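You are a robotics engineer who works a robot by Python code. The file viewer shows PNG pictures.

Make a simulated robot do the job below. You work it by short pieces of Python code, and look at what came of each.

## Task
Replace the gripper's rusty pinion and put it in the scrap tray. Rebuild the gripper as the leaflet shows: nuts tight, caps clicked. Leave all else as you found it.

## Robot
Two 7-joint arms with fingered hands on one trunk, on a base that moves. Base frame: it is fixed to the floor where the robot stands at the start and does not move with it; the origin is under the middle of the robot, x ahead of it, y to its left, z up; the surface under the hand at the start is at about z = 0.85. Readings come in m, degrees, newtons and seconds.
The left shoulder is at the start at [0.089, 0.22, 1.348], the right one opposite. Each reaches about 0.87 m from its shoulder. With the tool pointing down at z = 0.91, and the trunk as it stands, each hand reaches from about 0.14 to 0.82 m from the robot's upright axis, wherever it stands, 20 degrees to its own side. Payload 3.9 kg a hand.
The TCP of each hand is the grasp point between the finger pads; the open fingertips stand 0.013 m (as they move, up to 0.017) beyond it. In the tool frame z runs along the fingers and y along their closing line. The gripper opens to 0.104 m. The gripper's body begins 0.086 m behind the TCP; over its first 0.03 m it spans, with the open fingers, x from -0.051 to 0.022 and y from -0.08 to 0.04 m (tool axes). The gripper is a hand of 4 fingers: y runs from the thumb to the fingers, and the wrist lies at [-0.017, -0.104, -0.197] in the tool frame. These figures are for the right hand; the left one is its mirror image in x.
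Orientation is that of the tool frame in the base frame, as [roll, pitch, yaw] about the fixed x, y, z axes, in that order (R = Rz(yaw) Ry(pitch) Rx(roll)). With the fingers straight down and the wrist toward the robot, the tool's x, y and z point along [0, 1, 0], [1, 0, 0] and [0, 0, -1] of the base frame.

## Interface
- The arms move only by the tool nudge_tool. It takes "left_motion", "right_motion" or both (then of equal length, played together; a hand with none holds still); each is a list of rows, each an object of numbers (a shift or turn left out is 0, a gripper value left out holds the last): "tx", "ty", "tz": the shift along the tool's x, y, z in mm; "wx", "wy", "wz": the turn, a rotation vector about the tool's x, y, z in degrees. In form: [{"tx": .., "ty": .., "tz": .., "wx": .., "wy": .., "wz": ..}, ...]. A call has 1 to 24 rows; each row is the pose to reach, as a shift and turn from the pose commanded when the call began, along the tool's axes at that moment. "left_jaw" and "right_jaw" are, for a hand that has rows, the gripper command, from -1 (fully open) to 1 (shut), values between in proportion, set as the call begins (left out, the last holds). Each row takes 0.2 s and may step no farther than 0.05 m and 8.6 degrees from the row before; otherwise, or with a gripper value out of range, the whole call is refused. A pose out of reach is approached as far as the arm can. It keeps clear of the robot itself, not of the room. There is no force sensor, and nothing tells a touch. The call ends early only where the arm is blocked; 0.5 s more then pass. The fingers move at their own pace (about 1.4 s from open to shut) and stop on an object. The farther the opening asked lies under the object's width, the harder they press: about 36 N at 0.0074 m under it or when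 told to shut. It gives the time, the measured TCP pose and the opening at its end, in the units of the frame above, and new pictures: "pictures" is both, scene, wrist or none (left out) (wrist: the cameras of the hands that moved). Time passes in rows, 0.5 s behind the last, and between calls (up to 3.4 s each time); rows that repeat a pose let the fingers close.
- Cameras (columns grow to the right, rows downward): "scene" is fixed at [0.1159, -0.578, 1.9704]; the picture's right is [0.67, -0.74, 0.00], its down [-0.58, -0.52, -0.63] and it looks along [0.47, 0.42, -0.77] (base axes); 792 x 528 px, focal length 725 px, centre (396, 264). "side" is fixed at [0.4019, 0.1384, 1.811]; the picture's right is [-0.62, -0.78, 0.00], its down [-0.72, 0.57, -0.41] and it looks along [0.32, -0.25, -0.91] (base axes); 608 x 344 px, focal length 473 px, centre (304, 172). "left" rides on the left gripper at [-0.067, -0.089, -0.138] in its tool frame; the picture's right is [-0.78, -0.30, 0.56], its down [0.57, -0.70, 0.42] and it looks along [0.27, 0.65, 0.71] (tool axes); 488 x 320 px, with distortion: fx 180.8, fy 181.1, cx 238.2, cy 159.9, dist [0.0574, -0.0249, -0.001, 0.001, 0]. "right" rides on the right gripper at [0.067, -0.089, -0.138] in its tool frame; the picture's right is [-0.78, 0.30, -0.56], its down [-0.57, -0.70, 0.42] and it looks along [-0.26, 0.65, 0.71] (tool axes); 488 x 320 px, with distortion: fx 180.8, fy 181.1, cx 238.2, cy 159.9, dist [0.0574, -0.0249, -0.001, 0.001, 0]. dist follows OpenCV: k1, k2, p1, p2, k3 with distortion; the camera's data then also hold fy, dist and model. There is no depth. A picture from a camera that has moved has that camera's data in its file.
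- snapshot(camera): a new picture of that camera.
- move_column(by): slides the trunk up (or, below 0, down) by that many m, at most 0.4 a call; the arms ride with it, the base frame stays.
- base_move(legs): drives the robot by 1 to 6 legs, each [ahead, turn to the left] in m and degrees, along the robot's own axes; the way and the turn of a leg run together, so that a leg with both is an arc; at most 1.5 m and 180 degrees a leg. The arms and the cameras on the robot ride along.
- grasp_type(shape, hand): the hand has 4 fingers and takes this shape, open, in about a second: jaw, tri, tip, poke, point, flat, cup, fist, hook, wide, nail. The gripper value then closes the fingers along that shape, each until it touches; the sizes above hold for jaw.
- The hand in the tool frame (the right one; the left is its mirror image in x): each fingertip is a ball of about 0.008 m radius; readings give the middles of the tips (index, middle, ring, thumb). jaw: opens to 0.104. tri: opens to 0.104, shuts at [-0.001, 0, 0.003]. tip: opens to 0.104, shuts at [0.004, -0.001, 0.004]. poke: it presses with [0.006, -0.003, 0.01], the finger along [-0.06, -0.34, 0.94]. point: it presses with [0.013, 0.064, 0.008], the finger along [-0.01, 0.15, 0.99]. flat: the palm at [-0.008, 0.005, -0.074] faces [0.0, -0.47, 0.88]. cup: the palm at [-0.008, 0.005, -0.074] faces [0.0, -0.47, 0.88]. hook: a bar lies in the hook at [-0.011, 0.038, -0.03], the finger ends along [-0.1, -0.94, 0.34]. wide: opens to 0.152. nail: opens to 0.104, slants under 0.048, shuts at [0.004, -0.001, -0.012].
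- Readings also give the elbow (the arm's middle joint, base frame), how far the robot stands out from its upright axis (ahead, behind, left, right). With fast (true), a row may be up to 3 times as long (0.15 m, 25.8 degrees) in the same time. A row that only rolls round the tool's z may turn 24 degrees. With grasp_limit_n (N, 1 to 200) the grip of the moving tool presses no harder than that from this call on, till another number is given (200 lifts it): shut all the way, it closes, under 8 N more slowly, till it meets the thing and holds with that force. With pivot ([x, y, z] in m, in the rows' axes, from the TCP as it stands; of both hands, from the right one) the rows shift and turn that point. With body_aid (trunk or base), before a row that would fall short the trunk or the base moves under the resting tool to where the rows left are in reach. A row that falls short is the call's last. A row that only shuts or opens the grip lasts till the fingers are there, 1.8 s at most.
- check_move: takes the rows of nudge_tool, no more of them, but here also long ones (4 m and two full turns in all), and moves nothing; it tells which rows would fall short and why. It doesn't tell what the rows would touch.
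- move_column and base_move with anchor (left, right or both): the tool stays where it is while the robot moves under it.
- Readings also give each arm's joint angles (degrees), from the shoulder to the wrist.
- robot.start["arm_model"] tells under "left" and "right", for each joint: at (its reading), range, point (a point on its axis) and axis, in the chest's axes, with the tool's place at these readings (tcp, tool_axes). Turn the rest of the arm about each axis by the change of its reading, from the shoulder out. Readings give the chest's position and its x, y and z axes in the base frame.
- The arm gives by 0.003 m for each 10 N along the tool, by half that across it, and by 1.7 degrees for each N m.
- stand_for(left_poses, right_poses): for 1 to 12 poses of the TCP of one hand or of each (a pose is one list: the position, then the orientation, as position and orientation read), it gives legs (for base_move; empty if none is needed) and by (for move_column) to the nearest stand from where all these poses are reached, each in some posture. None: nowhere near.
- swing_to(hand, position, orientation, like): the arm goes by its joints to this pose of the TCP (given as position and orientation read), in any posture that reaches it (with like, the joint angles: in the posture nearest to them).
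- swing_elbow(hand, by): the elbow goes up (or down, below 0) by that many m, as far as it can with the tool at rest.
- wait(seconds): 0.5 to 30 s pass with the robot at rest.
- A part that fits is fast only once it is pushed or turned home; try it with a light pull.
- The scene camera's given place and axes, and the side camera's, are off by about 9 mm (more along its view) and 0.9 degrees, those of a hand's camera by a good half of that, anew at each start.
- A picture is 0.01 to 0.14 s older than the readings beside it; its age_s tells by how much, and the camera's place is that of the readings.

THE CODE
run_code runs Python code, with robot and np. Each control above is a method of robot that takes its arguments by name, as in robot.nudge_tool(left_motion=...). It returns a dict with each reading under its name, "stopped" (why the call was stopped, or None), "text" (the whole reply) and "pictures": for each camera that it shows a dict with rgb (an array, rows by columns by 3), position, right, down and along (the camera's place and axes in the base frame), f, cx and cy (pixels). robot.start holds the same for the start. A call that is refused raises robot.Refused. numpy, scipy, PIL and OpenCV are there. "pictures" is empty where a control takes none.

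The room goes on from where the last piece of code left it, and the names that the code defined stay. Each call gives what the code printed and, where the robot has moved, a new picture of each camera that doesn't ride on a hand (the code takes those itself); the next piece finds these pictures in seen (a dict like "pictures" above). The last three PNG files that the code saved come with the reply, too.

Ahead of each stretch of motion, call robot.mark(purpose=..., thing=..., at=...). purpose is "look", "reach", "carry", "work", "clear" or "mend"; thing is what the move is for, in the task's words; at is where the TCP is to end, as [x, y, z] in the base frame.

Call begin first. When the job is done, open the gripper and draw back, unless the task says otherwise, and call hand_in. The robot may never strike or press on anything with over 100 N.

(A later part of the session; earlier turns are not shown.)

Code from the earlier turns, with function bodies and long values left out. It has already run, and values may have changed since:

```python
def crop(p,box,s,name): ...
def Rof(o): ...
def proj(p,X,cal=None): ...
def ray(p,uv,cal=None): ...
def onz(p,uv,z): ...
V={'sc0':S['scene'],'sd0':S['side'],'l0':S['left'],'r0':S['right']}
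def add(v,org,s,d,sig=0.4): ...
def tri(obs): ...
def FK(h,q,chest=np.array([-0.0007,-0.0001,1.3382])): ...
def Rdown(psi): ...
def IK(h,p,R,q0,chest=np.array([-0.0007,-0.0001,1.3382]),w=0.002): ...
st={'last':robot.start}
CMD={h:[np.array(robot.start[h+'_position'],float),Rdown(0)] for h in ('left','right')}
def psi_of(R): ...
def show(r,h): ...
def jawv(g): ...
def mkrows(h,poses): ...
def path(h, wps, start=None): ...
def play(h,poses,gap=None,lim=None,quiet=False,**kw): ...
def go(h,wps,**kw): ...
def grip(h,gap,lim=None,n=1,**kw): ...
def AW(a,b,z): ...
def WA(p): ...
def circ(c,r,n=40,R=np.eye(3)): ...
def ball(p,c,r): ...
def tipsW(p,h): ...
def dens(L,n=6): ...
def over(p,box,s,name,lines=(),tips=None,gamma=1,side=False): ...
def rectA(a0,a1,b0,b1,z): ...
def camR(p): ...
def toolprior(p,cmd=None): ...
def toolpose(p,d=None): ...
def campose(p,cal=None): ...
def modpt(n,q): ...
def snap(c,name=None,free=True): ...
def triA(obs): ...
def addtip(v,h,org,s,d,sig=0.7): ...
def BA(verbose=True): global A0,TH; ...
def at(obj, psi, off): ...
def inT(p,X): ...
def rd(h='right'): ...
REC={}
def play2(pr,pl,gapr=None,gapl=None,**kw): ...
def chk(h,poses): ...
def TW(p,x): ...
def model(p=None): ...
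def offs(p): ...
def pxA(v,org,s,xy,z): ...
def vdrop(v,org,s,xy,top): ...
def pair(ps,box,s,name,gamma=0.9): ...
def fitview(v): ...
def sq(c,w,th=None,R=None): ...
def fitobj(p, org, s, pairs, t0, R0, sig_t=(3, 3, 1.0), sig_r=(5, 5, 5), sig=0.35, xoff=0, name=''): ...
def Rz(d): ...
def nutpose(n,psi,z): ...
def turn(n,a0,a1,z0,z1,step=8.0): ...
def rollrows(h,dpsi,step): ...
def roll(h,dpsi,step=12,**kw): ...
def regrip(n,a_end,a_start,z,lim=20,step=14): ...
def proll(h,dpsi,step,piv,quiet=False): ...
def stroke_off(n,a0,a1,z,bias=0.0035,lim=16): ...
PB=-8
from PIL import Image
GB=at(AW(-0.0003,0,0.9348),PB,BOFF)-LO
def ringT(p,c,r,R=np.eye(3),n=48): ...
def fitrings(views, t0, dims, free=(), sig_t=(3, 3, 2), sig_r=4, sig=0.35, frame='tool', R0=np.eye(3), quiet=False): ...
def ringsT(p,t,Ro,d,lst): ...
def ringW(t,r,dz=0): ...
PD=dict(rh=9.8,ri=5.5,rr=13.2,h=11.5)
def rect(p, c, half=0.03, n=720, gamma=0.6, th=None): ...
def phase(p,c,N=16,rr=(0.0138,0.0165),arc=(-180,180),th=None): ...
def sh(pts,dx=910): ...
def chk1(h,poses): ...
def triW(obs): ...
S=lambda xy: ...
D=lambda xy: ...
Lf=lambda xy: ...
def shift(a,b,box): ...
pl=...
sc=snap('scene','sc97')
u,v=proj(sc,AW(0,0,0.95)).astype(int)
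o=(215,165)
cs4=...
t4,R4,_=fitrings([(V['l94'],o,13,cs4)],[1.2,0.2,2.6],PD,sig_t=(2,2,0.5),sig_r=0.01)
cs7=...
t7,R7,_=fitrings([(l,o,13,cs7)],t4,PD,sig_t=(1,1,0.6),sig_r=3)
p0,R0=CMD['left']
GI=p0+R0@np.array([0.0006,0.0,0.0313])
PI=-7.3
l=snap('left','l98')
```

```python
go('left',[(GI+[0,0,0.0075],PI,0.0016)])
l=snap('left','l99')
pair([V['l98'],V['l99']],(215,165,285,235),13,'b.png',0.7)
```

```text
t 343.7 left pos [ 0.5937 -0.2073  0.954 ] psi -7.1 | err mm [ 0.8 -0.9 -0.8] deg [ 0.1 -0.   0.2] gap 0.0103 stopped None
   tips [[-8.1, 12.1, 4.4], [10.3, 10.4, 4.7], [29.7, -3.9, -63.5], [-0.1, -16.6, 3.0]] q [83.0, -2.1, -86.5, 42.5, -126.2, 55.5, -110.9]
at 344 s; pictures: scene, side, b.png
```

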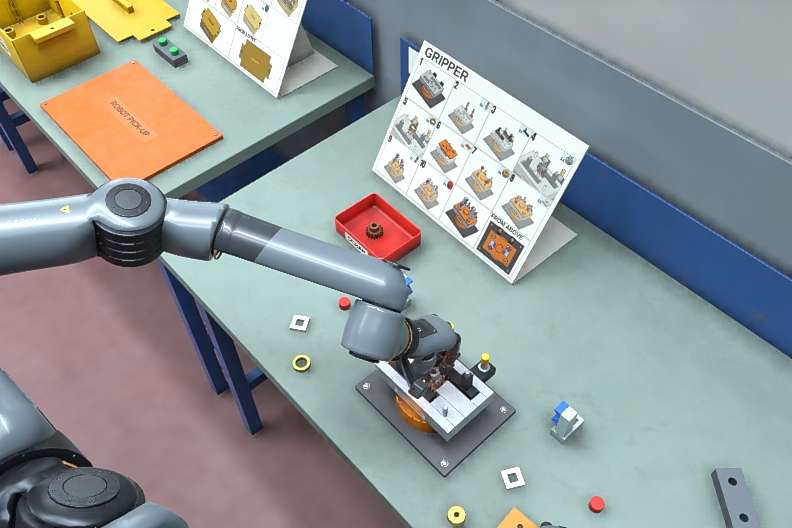

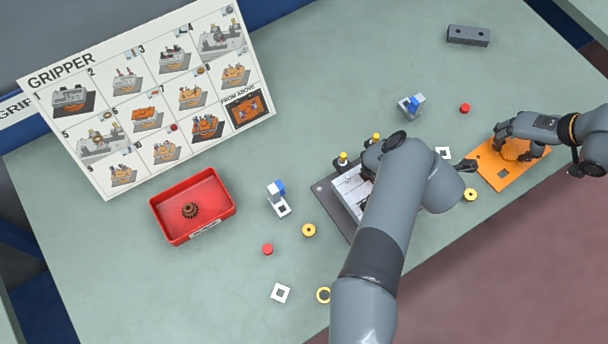

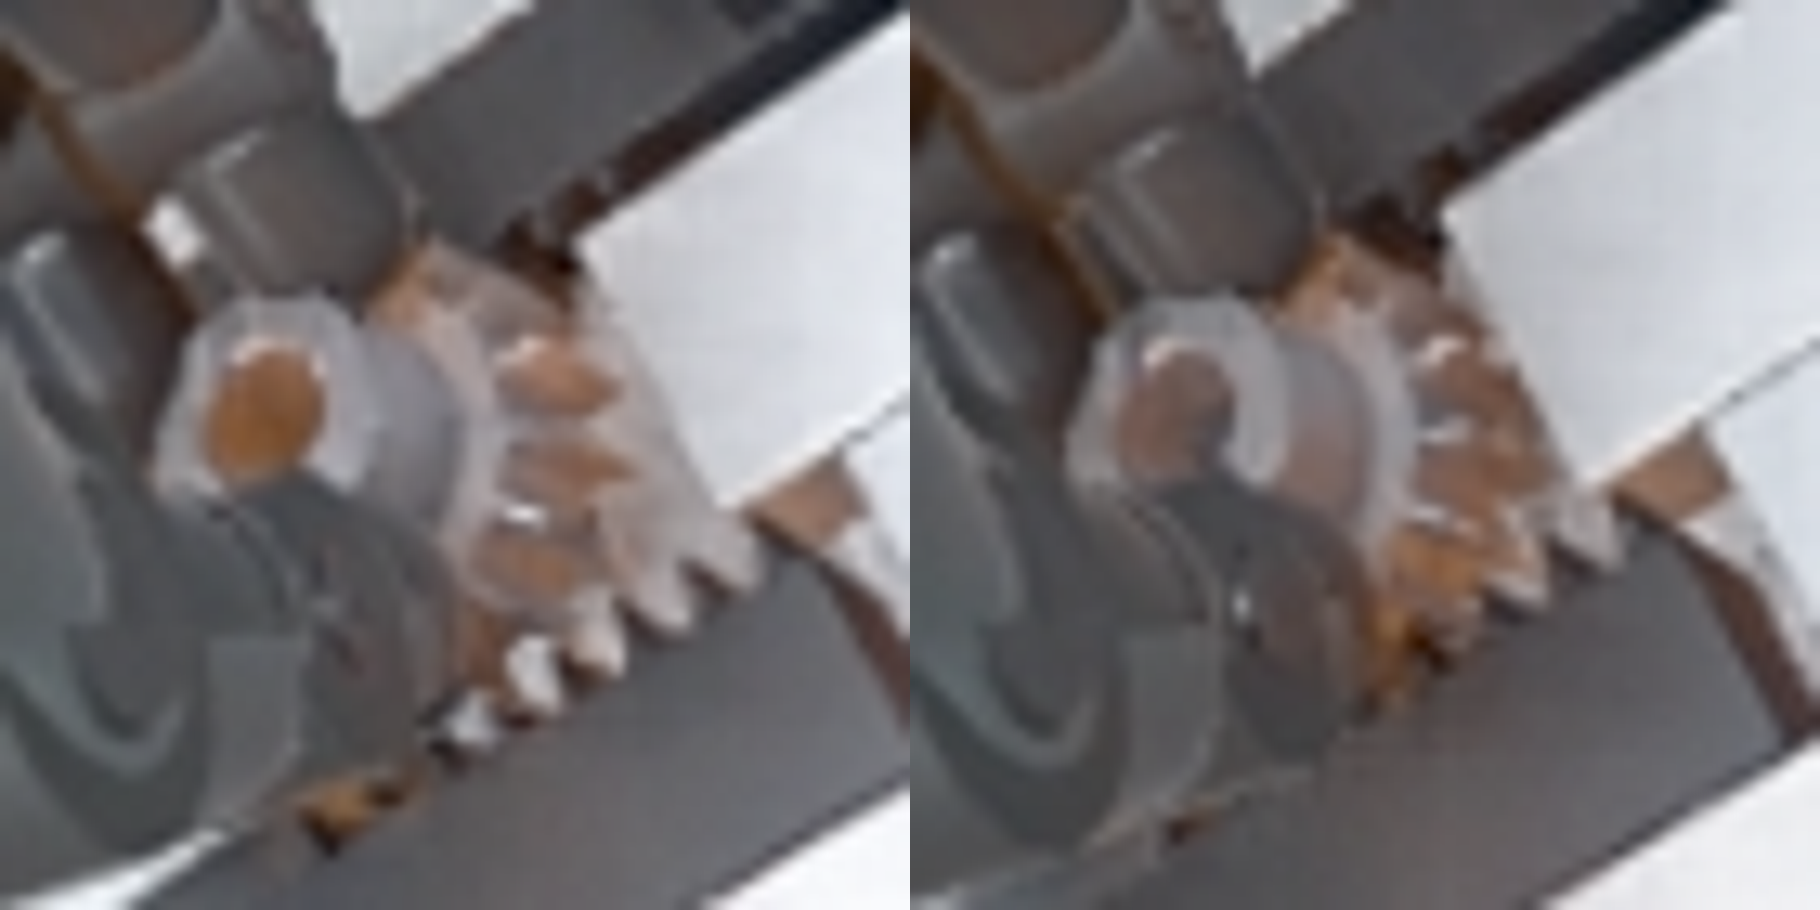

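```python
go('left',[(GI+[0,0,-0.0008],PI,0.0017)])
l=snap('left','l100')
robot.mark(purpose='clear',thing='new pinion',at=[float(x) for x in GI+[0,0,0.02]])
grip('left',0.030)
l=snap('left','l101')
pair([V['l88'],V['l100']],(215,165,285,235),13,'a.png',0.7)
pair([V['l87'],V['l101']],(215,165,285,235),13,'b.png',0.7)
```

```text
t 345.2 left pos [ 0.5935 -0.2078  0.9476] psi -7.1 | err mm [ 0.6 -1.4  1.1] deg [ 0.1 -0.   0.2] gap 0.0102 stopped None
   tips [[-7.7, 13.2, 4.0], [10.3, 10.4, 4.7], [29.7, -3.9, -63.5], [0.5, -16.4, 3.1]] q [82.4, -2.7, -86.9, 41.5, -126.5, 54.8, -110.9]
t 346.9 left pos [ 0.5934 -0.208   0.9472] psi -7.1 | err mm [ 0.5 -1.6  0.7] deg [ 0.1 -0.   0.2] gap 0.0343 stopped None
   tips [[-9.6, 23.8, 4.1], [11.2, 23.3, 3.9], [30.2, -7.2, -54.4], [-0.5, -28.2, 2.4]] q [82.3, -2.8, -86.9, 41.3, -126.5, 54.7, -110.9]
at 347 s; pictures: scene, side, a.png, b.png
```

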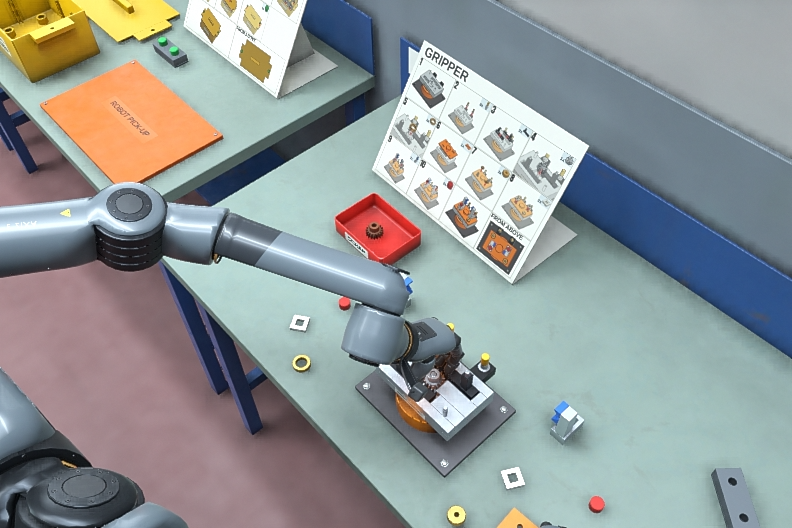

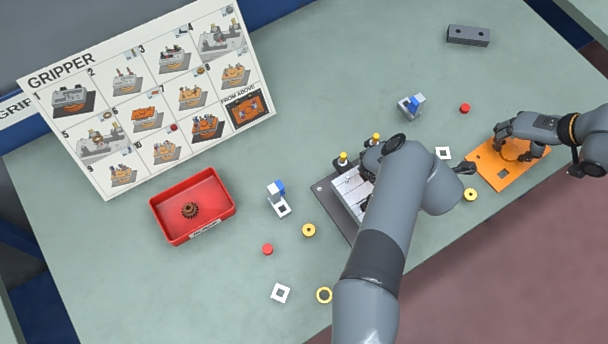

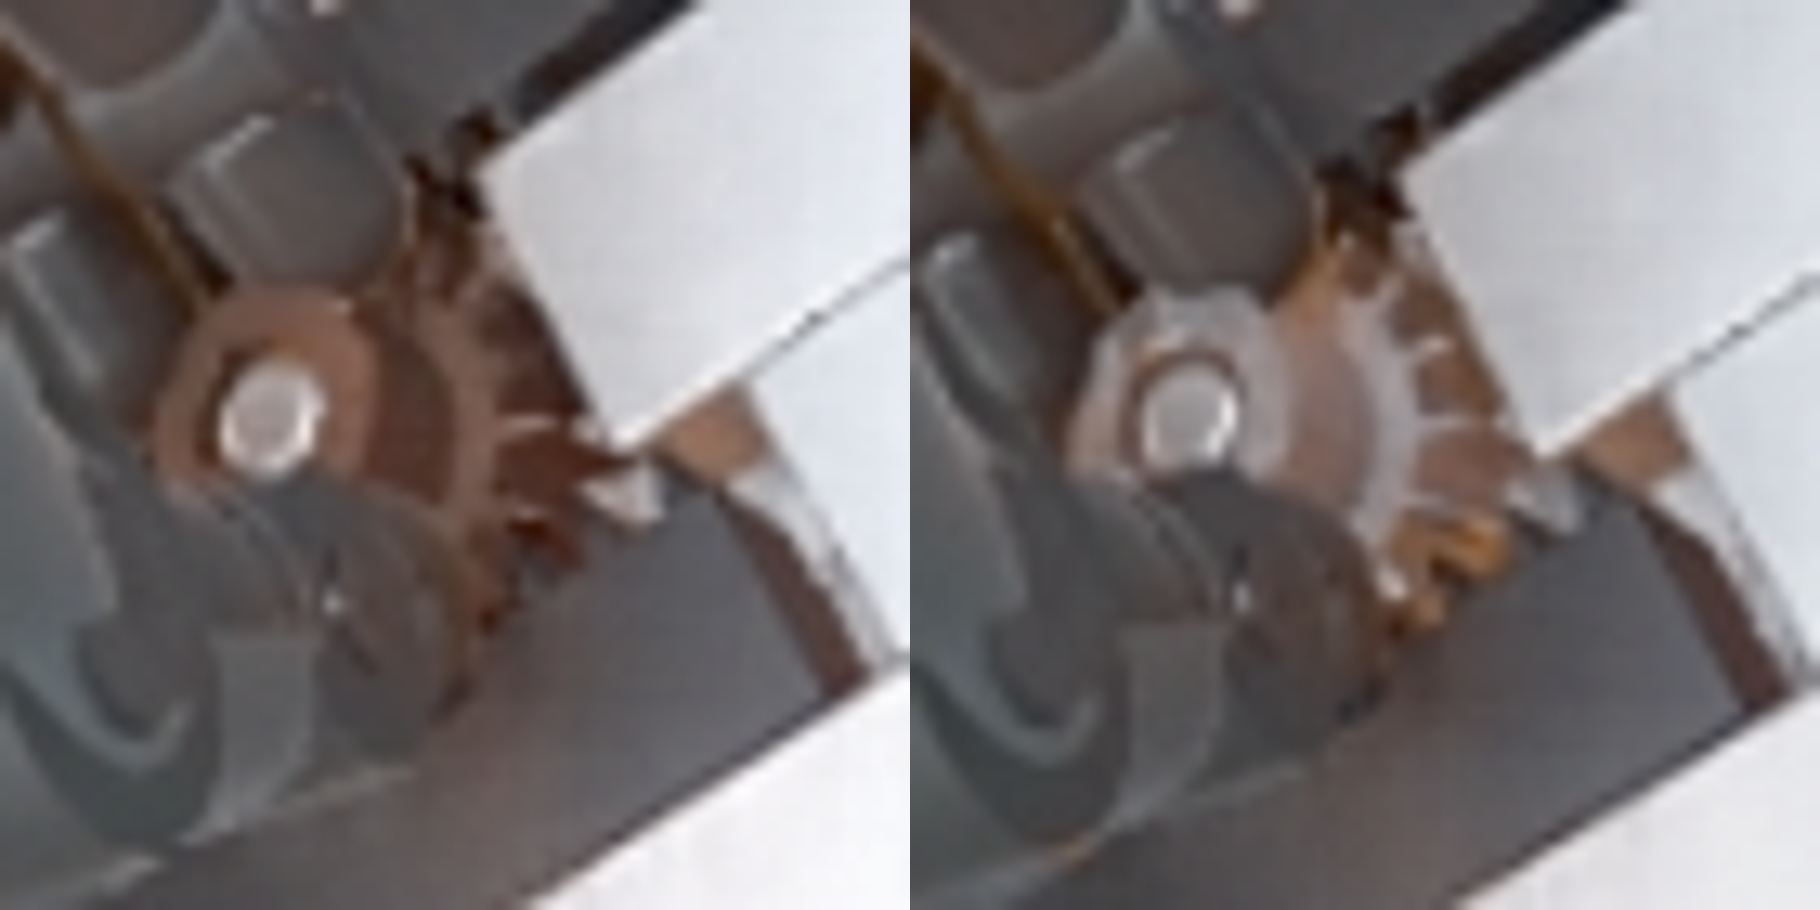

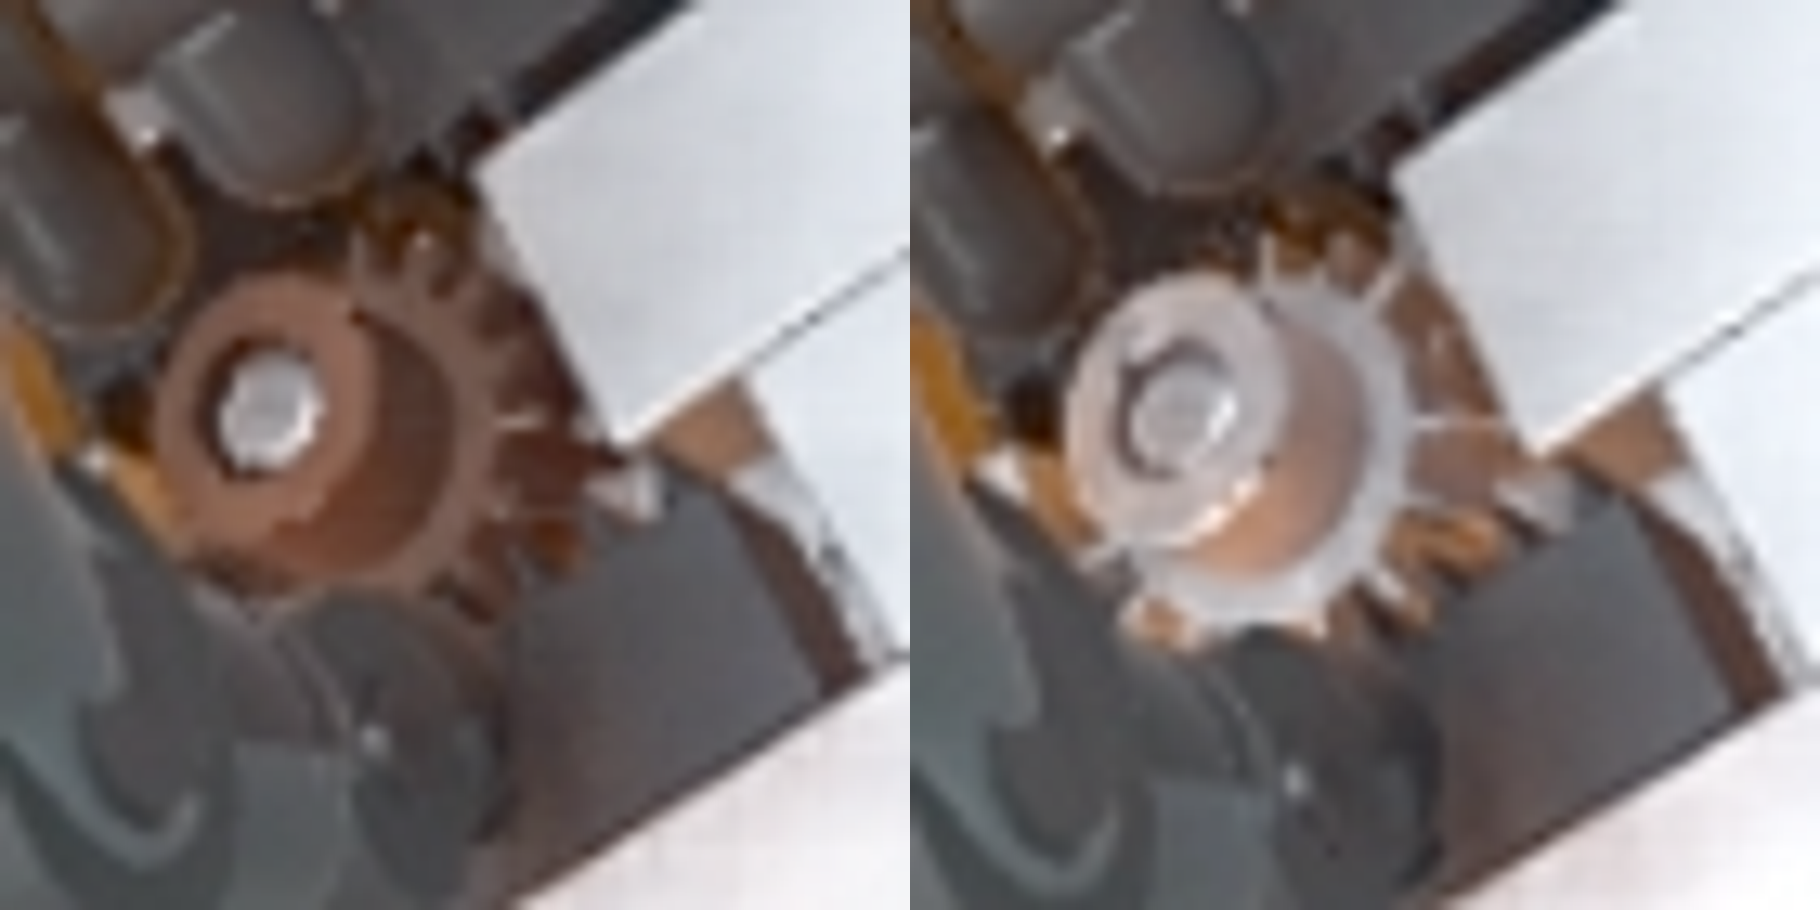

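```python
GT=REC['bush_tab'][0]
robot.mark(purpose='reach',thing='bronze bush',at=[float(x) for x in GT])
go('left',[(GI+[0,0,0.02],PI,0.008),(GI+[-0.002,0.008,0.06],PB,0.02),(GI+[-0.03,0.10,0.065],PB,0.035),([0.53,-0.035,1.0],PB,0.04)],quiet=True)
l=snap('left','l102')
r=robot.grasp_type(shape='nail',hand='left'); st['last']=r
go('left',[(GT+[0.006,-0.01,0.07],PB,0.03),(GT+[0,0,0.035],PB,0.016),(GT+[0,0,0.016],PB,0.007)],gap=0.042)
l=snap('left','l103')
pair([V['l85'],V['l102']],(295,5,385,125),9,'a.png',0.8)
bc=onz(V['l93'],np.array([968,1115])/4,0.858); print(bc, inT(l,bc))
over(l,(215,160,290,230),13,'b.png',[circ(bc,0.016),circ(bc,0.0106),circ(bc-[0,0,0.0085],0.016)],side=True,gamma=0.8,tips='left')
```

```text
t 353.3 left pos [0.5014 0.021  0.8686] psi -8.1 | err mm [1.4 1.  0.4] deg [ 0.1 -0.  -0.1] gap 0.0417 stopped None
   tips [[-9.8, 26.9, -11.5], [11.1, -2.5, -46.0], [30.2, -7.2, -54.4], [-1.1, -29.3, -13.2]] q [71.6, 38.8, -98.0, 96.7, -148.6, 54.9, -87.3]
[0.4972 0.015  0.858 ] [-5.9 -2.4 10. ]
at 353 s; pictures: scene, side, a.png, b.png
```

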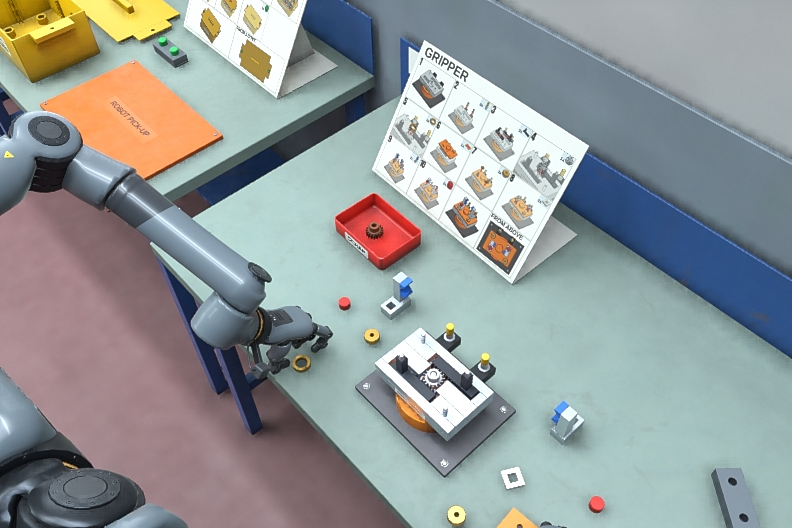

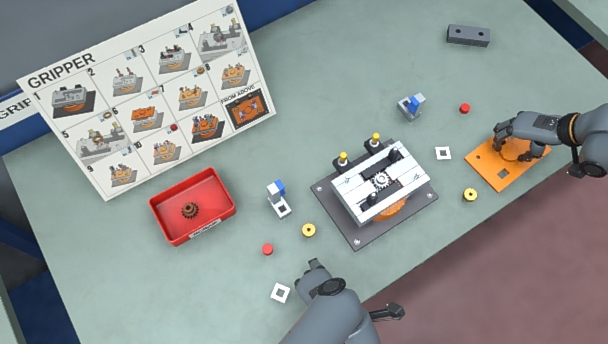

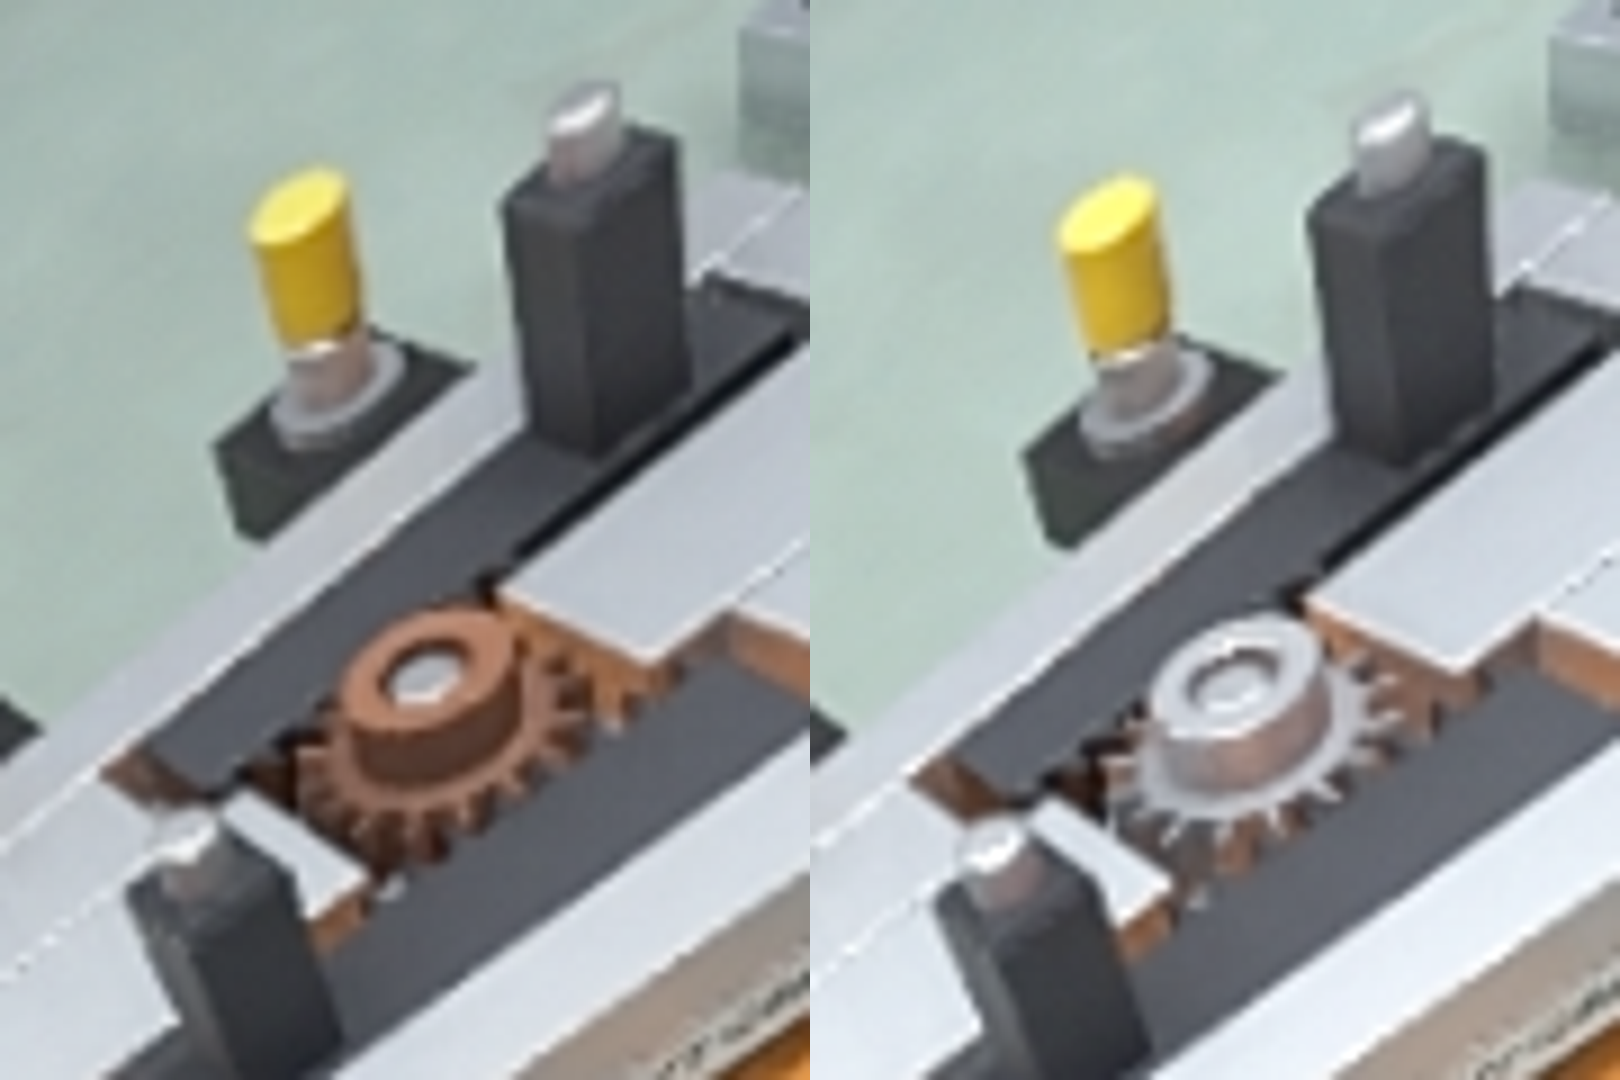

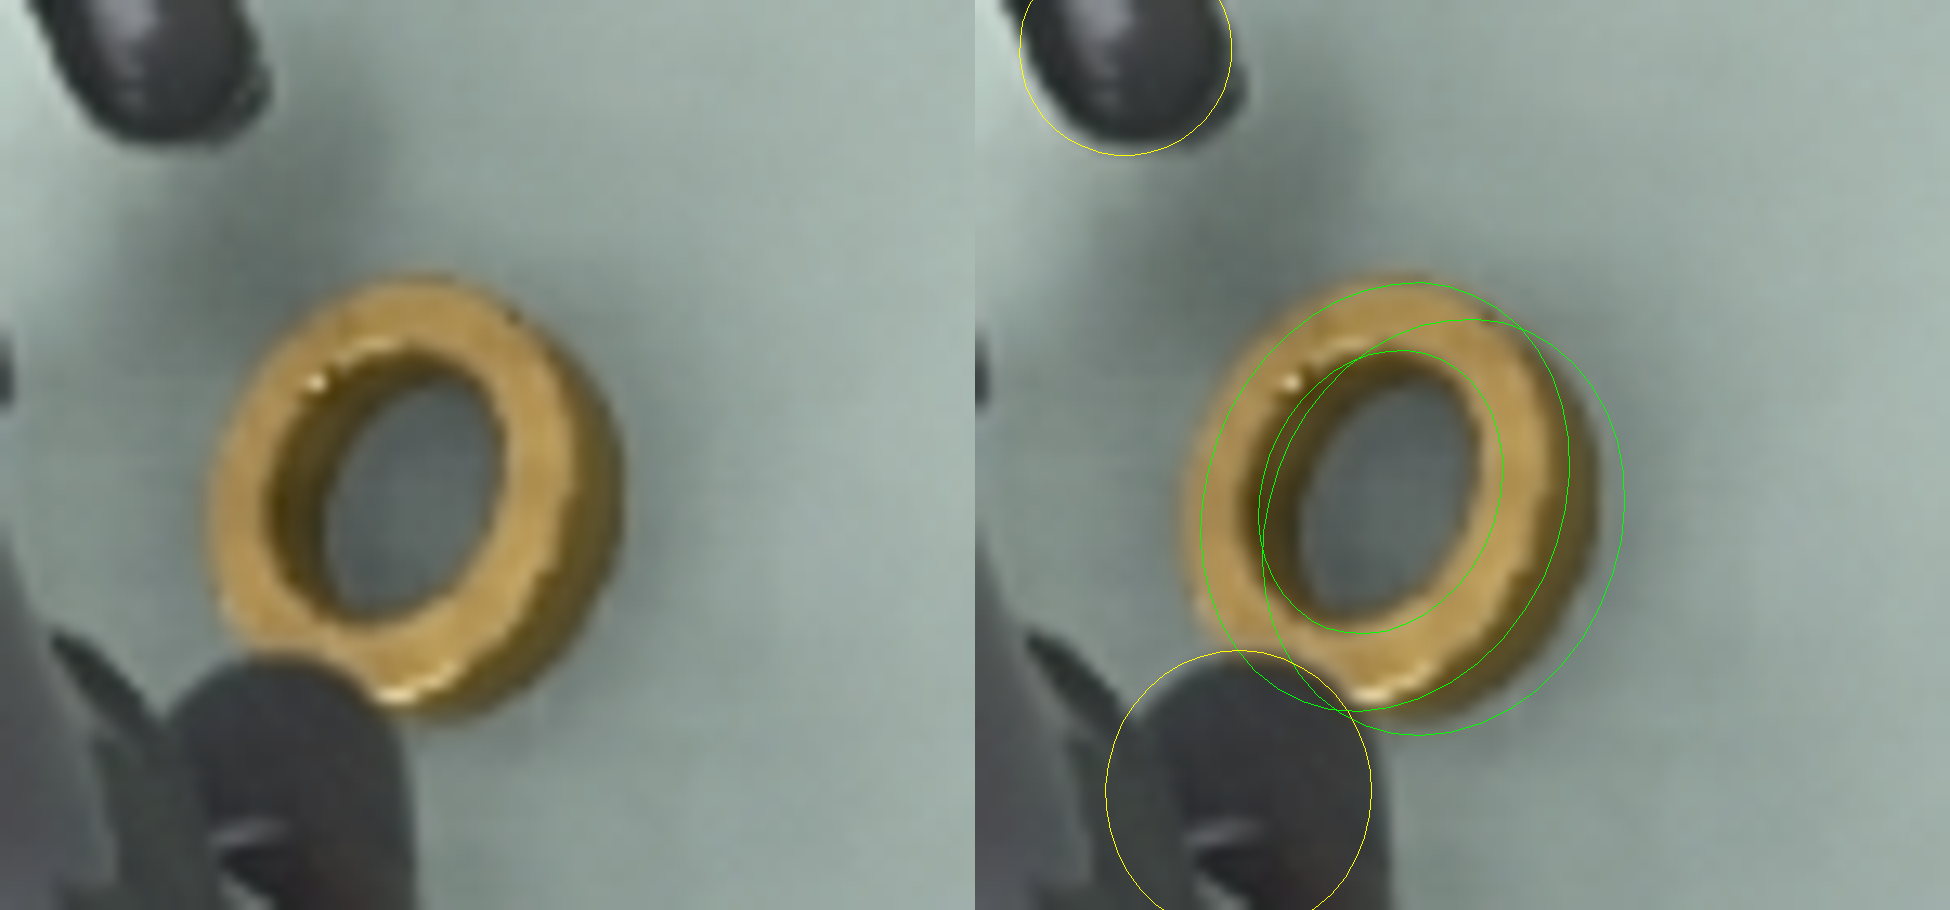

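```python
l=V['l103']
cs=[('ro','0',[(425,272),(320,305),(235,410),(207,520),(225,620),(540,355),(575,470),(545,585),(455,680)]),('ri','0',[(410,350),(320,390),(265,500),(300,600),(375,627),(470,570),(506,460),(480,380)]),
    ('ro','h',[(625,490),(595,610),(520,695),(440,727),(600,400)]),('ri','h',[(325,530),(355,430),(425,378)])]
t,Ro,d=fitrings([(l,(215,160),13,cs)],[-5,-2,10],dict(ro=16,ri=10.6,h=8.5),free=dict(ro=0.5,ri=0.5,h=1),sig_t=(3,3,0.6),sig_r=0.01)
BD=d
p0,R0=CMD['left']
G=p0+R0@(np.array([t[0]+5.2,t[1]+1.7,0])/1000); G[2]=0.8510; print(G)
go('left',[(G+[0,0,0.005],PB,0.006),(G,PB,0.0025)],quiet=True)
l=snap('left','l104')
grip('left',0,lim=5)
l=snap('left','l105')
robot.mark(purpose='carry',thing='bronze bush',at=[float(x) for x in GB])
go('left',[(G+[0,0,0.008],PB,0.004),(G+[0,0,0.024],PB,0.008)])
l=snap('left','l106')
pair([V['l105'],V['l106']],(210,160,285,230),12,'a.png',0.7)
```

```text
t [-4.59 -1.11  9.97] tilt [-0. -0.] {'ro': 16.16, 'ri': 10.55, 'h': 7.66} sd [0.3 0.4 0.6 0.  0.  0.1 0.1 0.3] rms px 0.23
[0.5007 0.0205 0.851 ]
t 356.1 left pos [0.5022 0.0213 0.8513] psi -8.1 | err mm [1.5 0.8 0.3] deg [ 0.1 -0.  -0.1] gap 0.0257 stopped None
   tips [[-8.9, 18.0, -12.1], [10.9, -3.0, -48.2], [30.3, -6.7, -55.9], [-1.4, -22.1, -13.0]] q [70.0, 37.2, -98.5, 94.3, -150.3, 53.8, -86.7]
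t 357.4 left pos [0.5021 0.0201 0.8758] psi -8.1 | err mm [ 1.4 -0.4  0.8] deg [ 0.1 -0.1 -0.1] gap 0.0243 stopped None
   tips [[-8.9, 18.0, -12.1], [10.6, -3.0, -54.6], [30.0, -6.3, -62.0], [-1.2, -21.7, -13.1]] q [72.3, 39.5, -97.8, 97.8, -148.0, 55.3, -87.4]
at 357 s; pictures: scene, side, a.png
```

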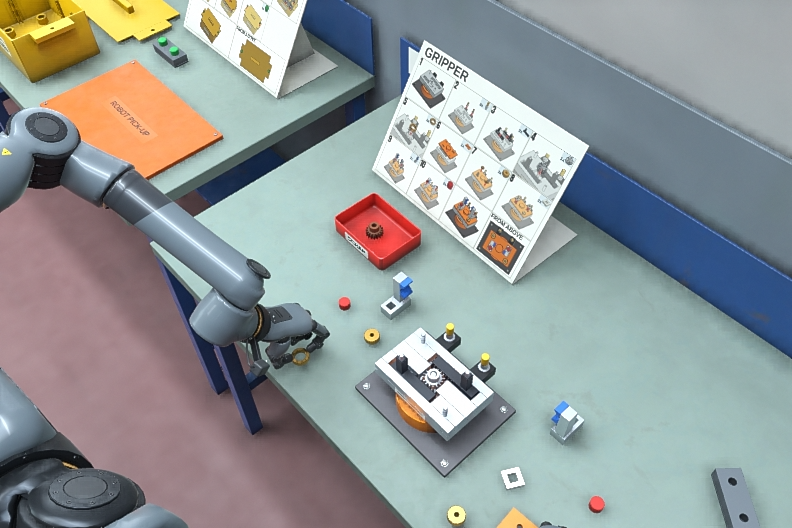

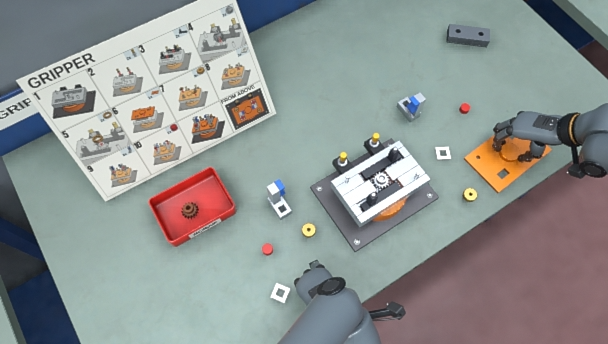

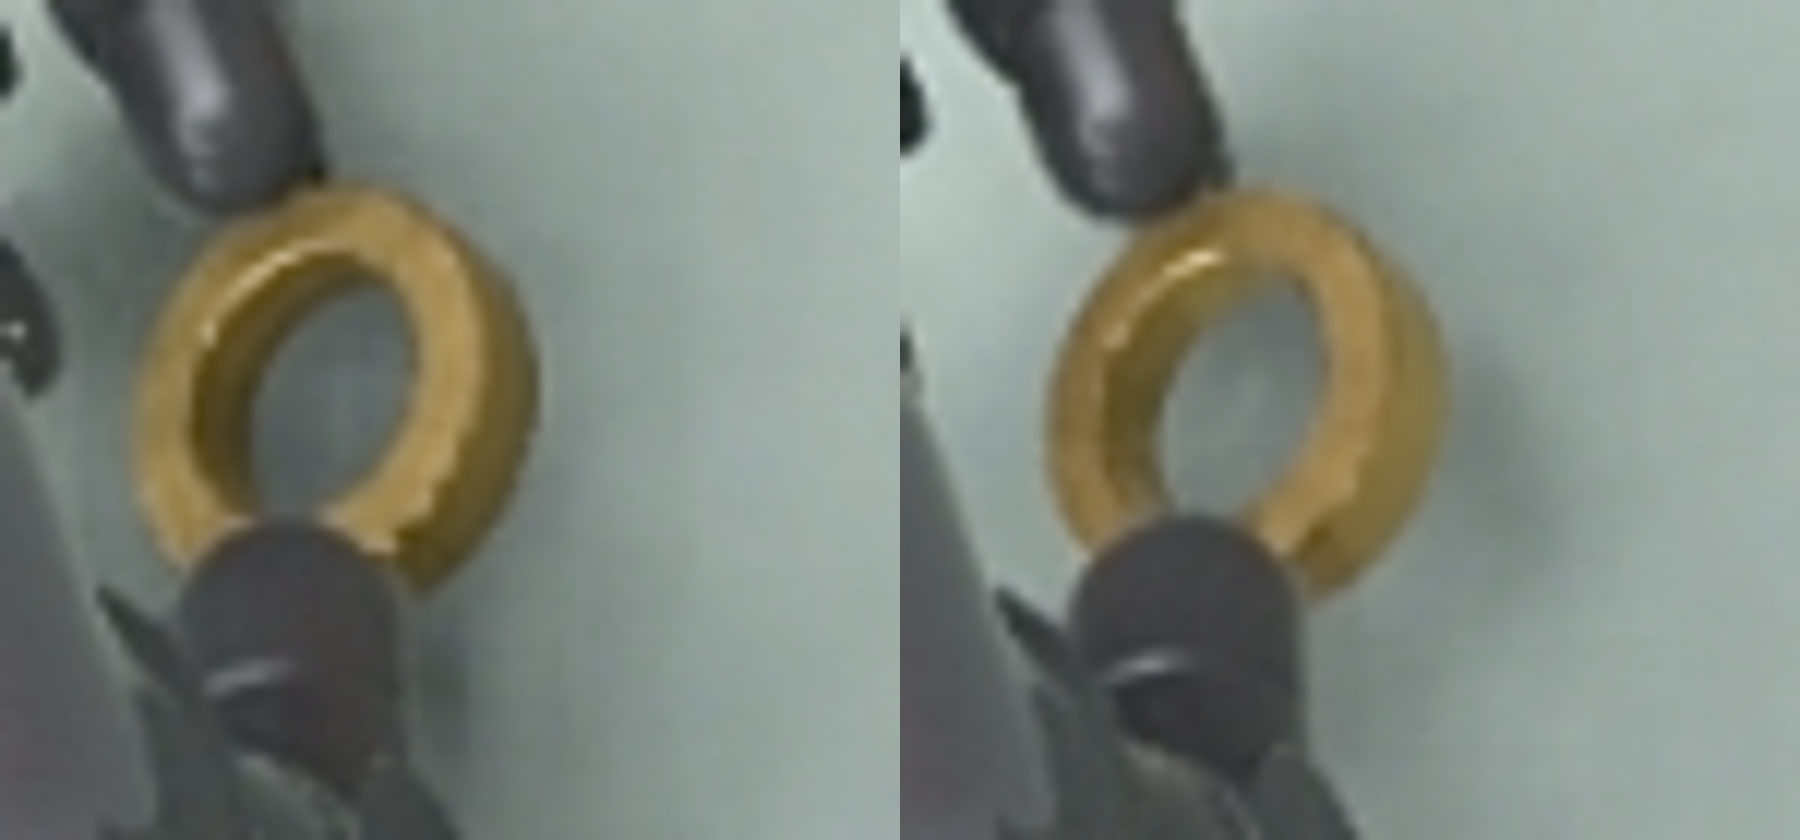

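```python
GB2=at(AW(0,0,0.9350),PB,[-0.0052,-0.0014,0])-np.array([0.0002,-0.0001,-0.0004])
pl=path('left',[([0.512,0.0,0.94],PB,0.03),([0.54,-0.06,0.995],PB,0.042),(GB2+[-0.02,0.06,0.068],PB,0.04),(GB2+[-0.003,0.015,0.06],PB,0.025),(GB2+[0,0.001,0.04],PB,0.013),(GB2+[0,0,0.017],PB,0.008)])
print(len(pl),chk1('left',pl))
play('left',pl)
l=snap('left','l107')
Image.fromarray(l['rgb']).resize((1952,1280),Image.LANCZOS).save('a.png')
pair([V['l82'],V['l107']],(210,160,285,230),12,'b.png',0.7)
```

```text
16 every row is in reach
t 361.1 left pos [ 0.5951 -0.2009  0.9519] psi -8.1 | err mm [-0.2  0.1 -0.5] deg [ 0.   0.1 -0.1] gap 0.0243 stopped None
   tips [[-8.9, 18.0, -12.1], [10.6, -3.0, -54.6], [30.0, -6.3, -62.0], [-1.2, -21.7, -13.1]] q [82.6, -0.3, -86.2, 44.4, -126.4, 55.1, -111.8]
at 361 s; pictures: scene, side, a.png, b.png
```

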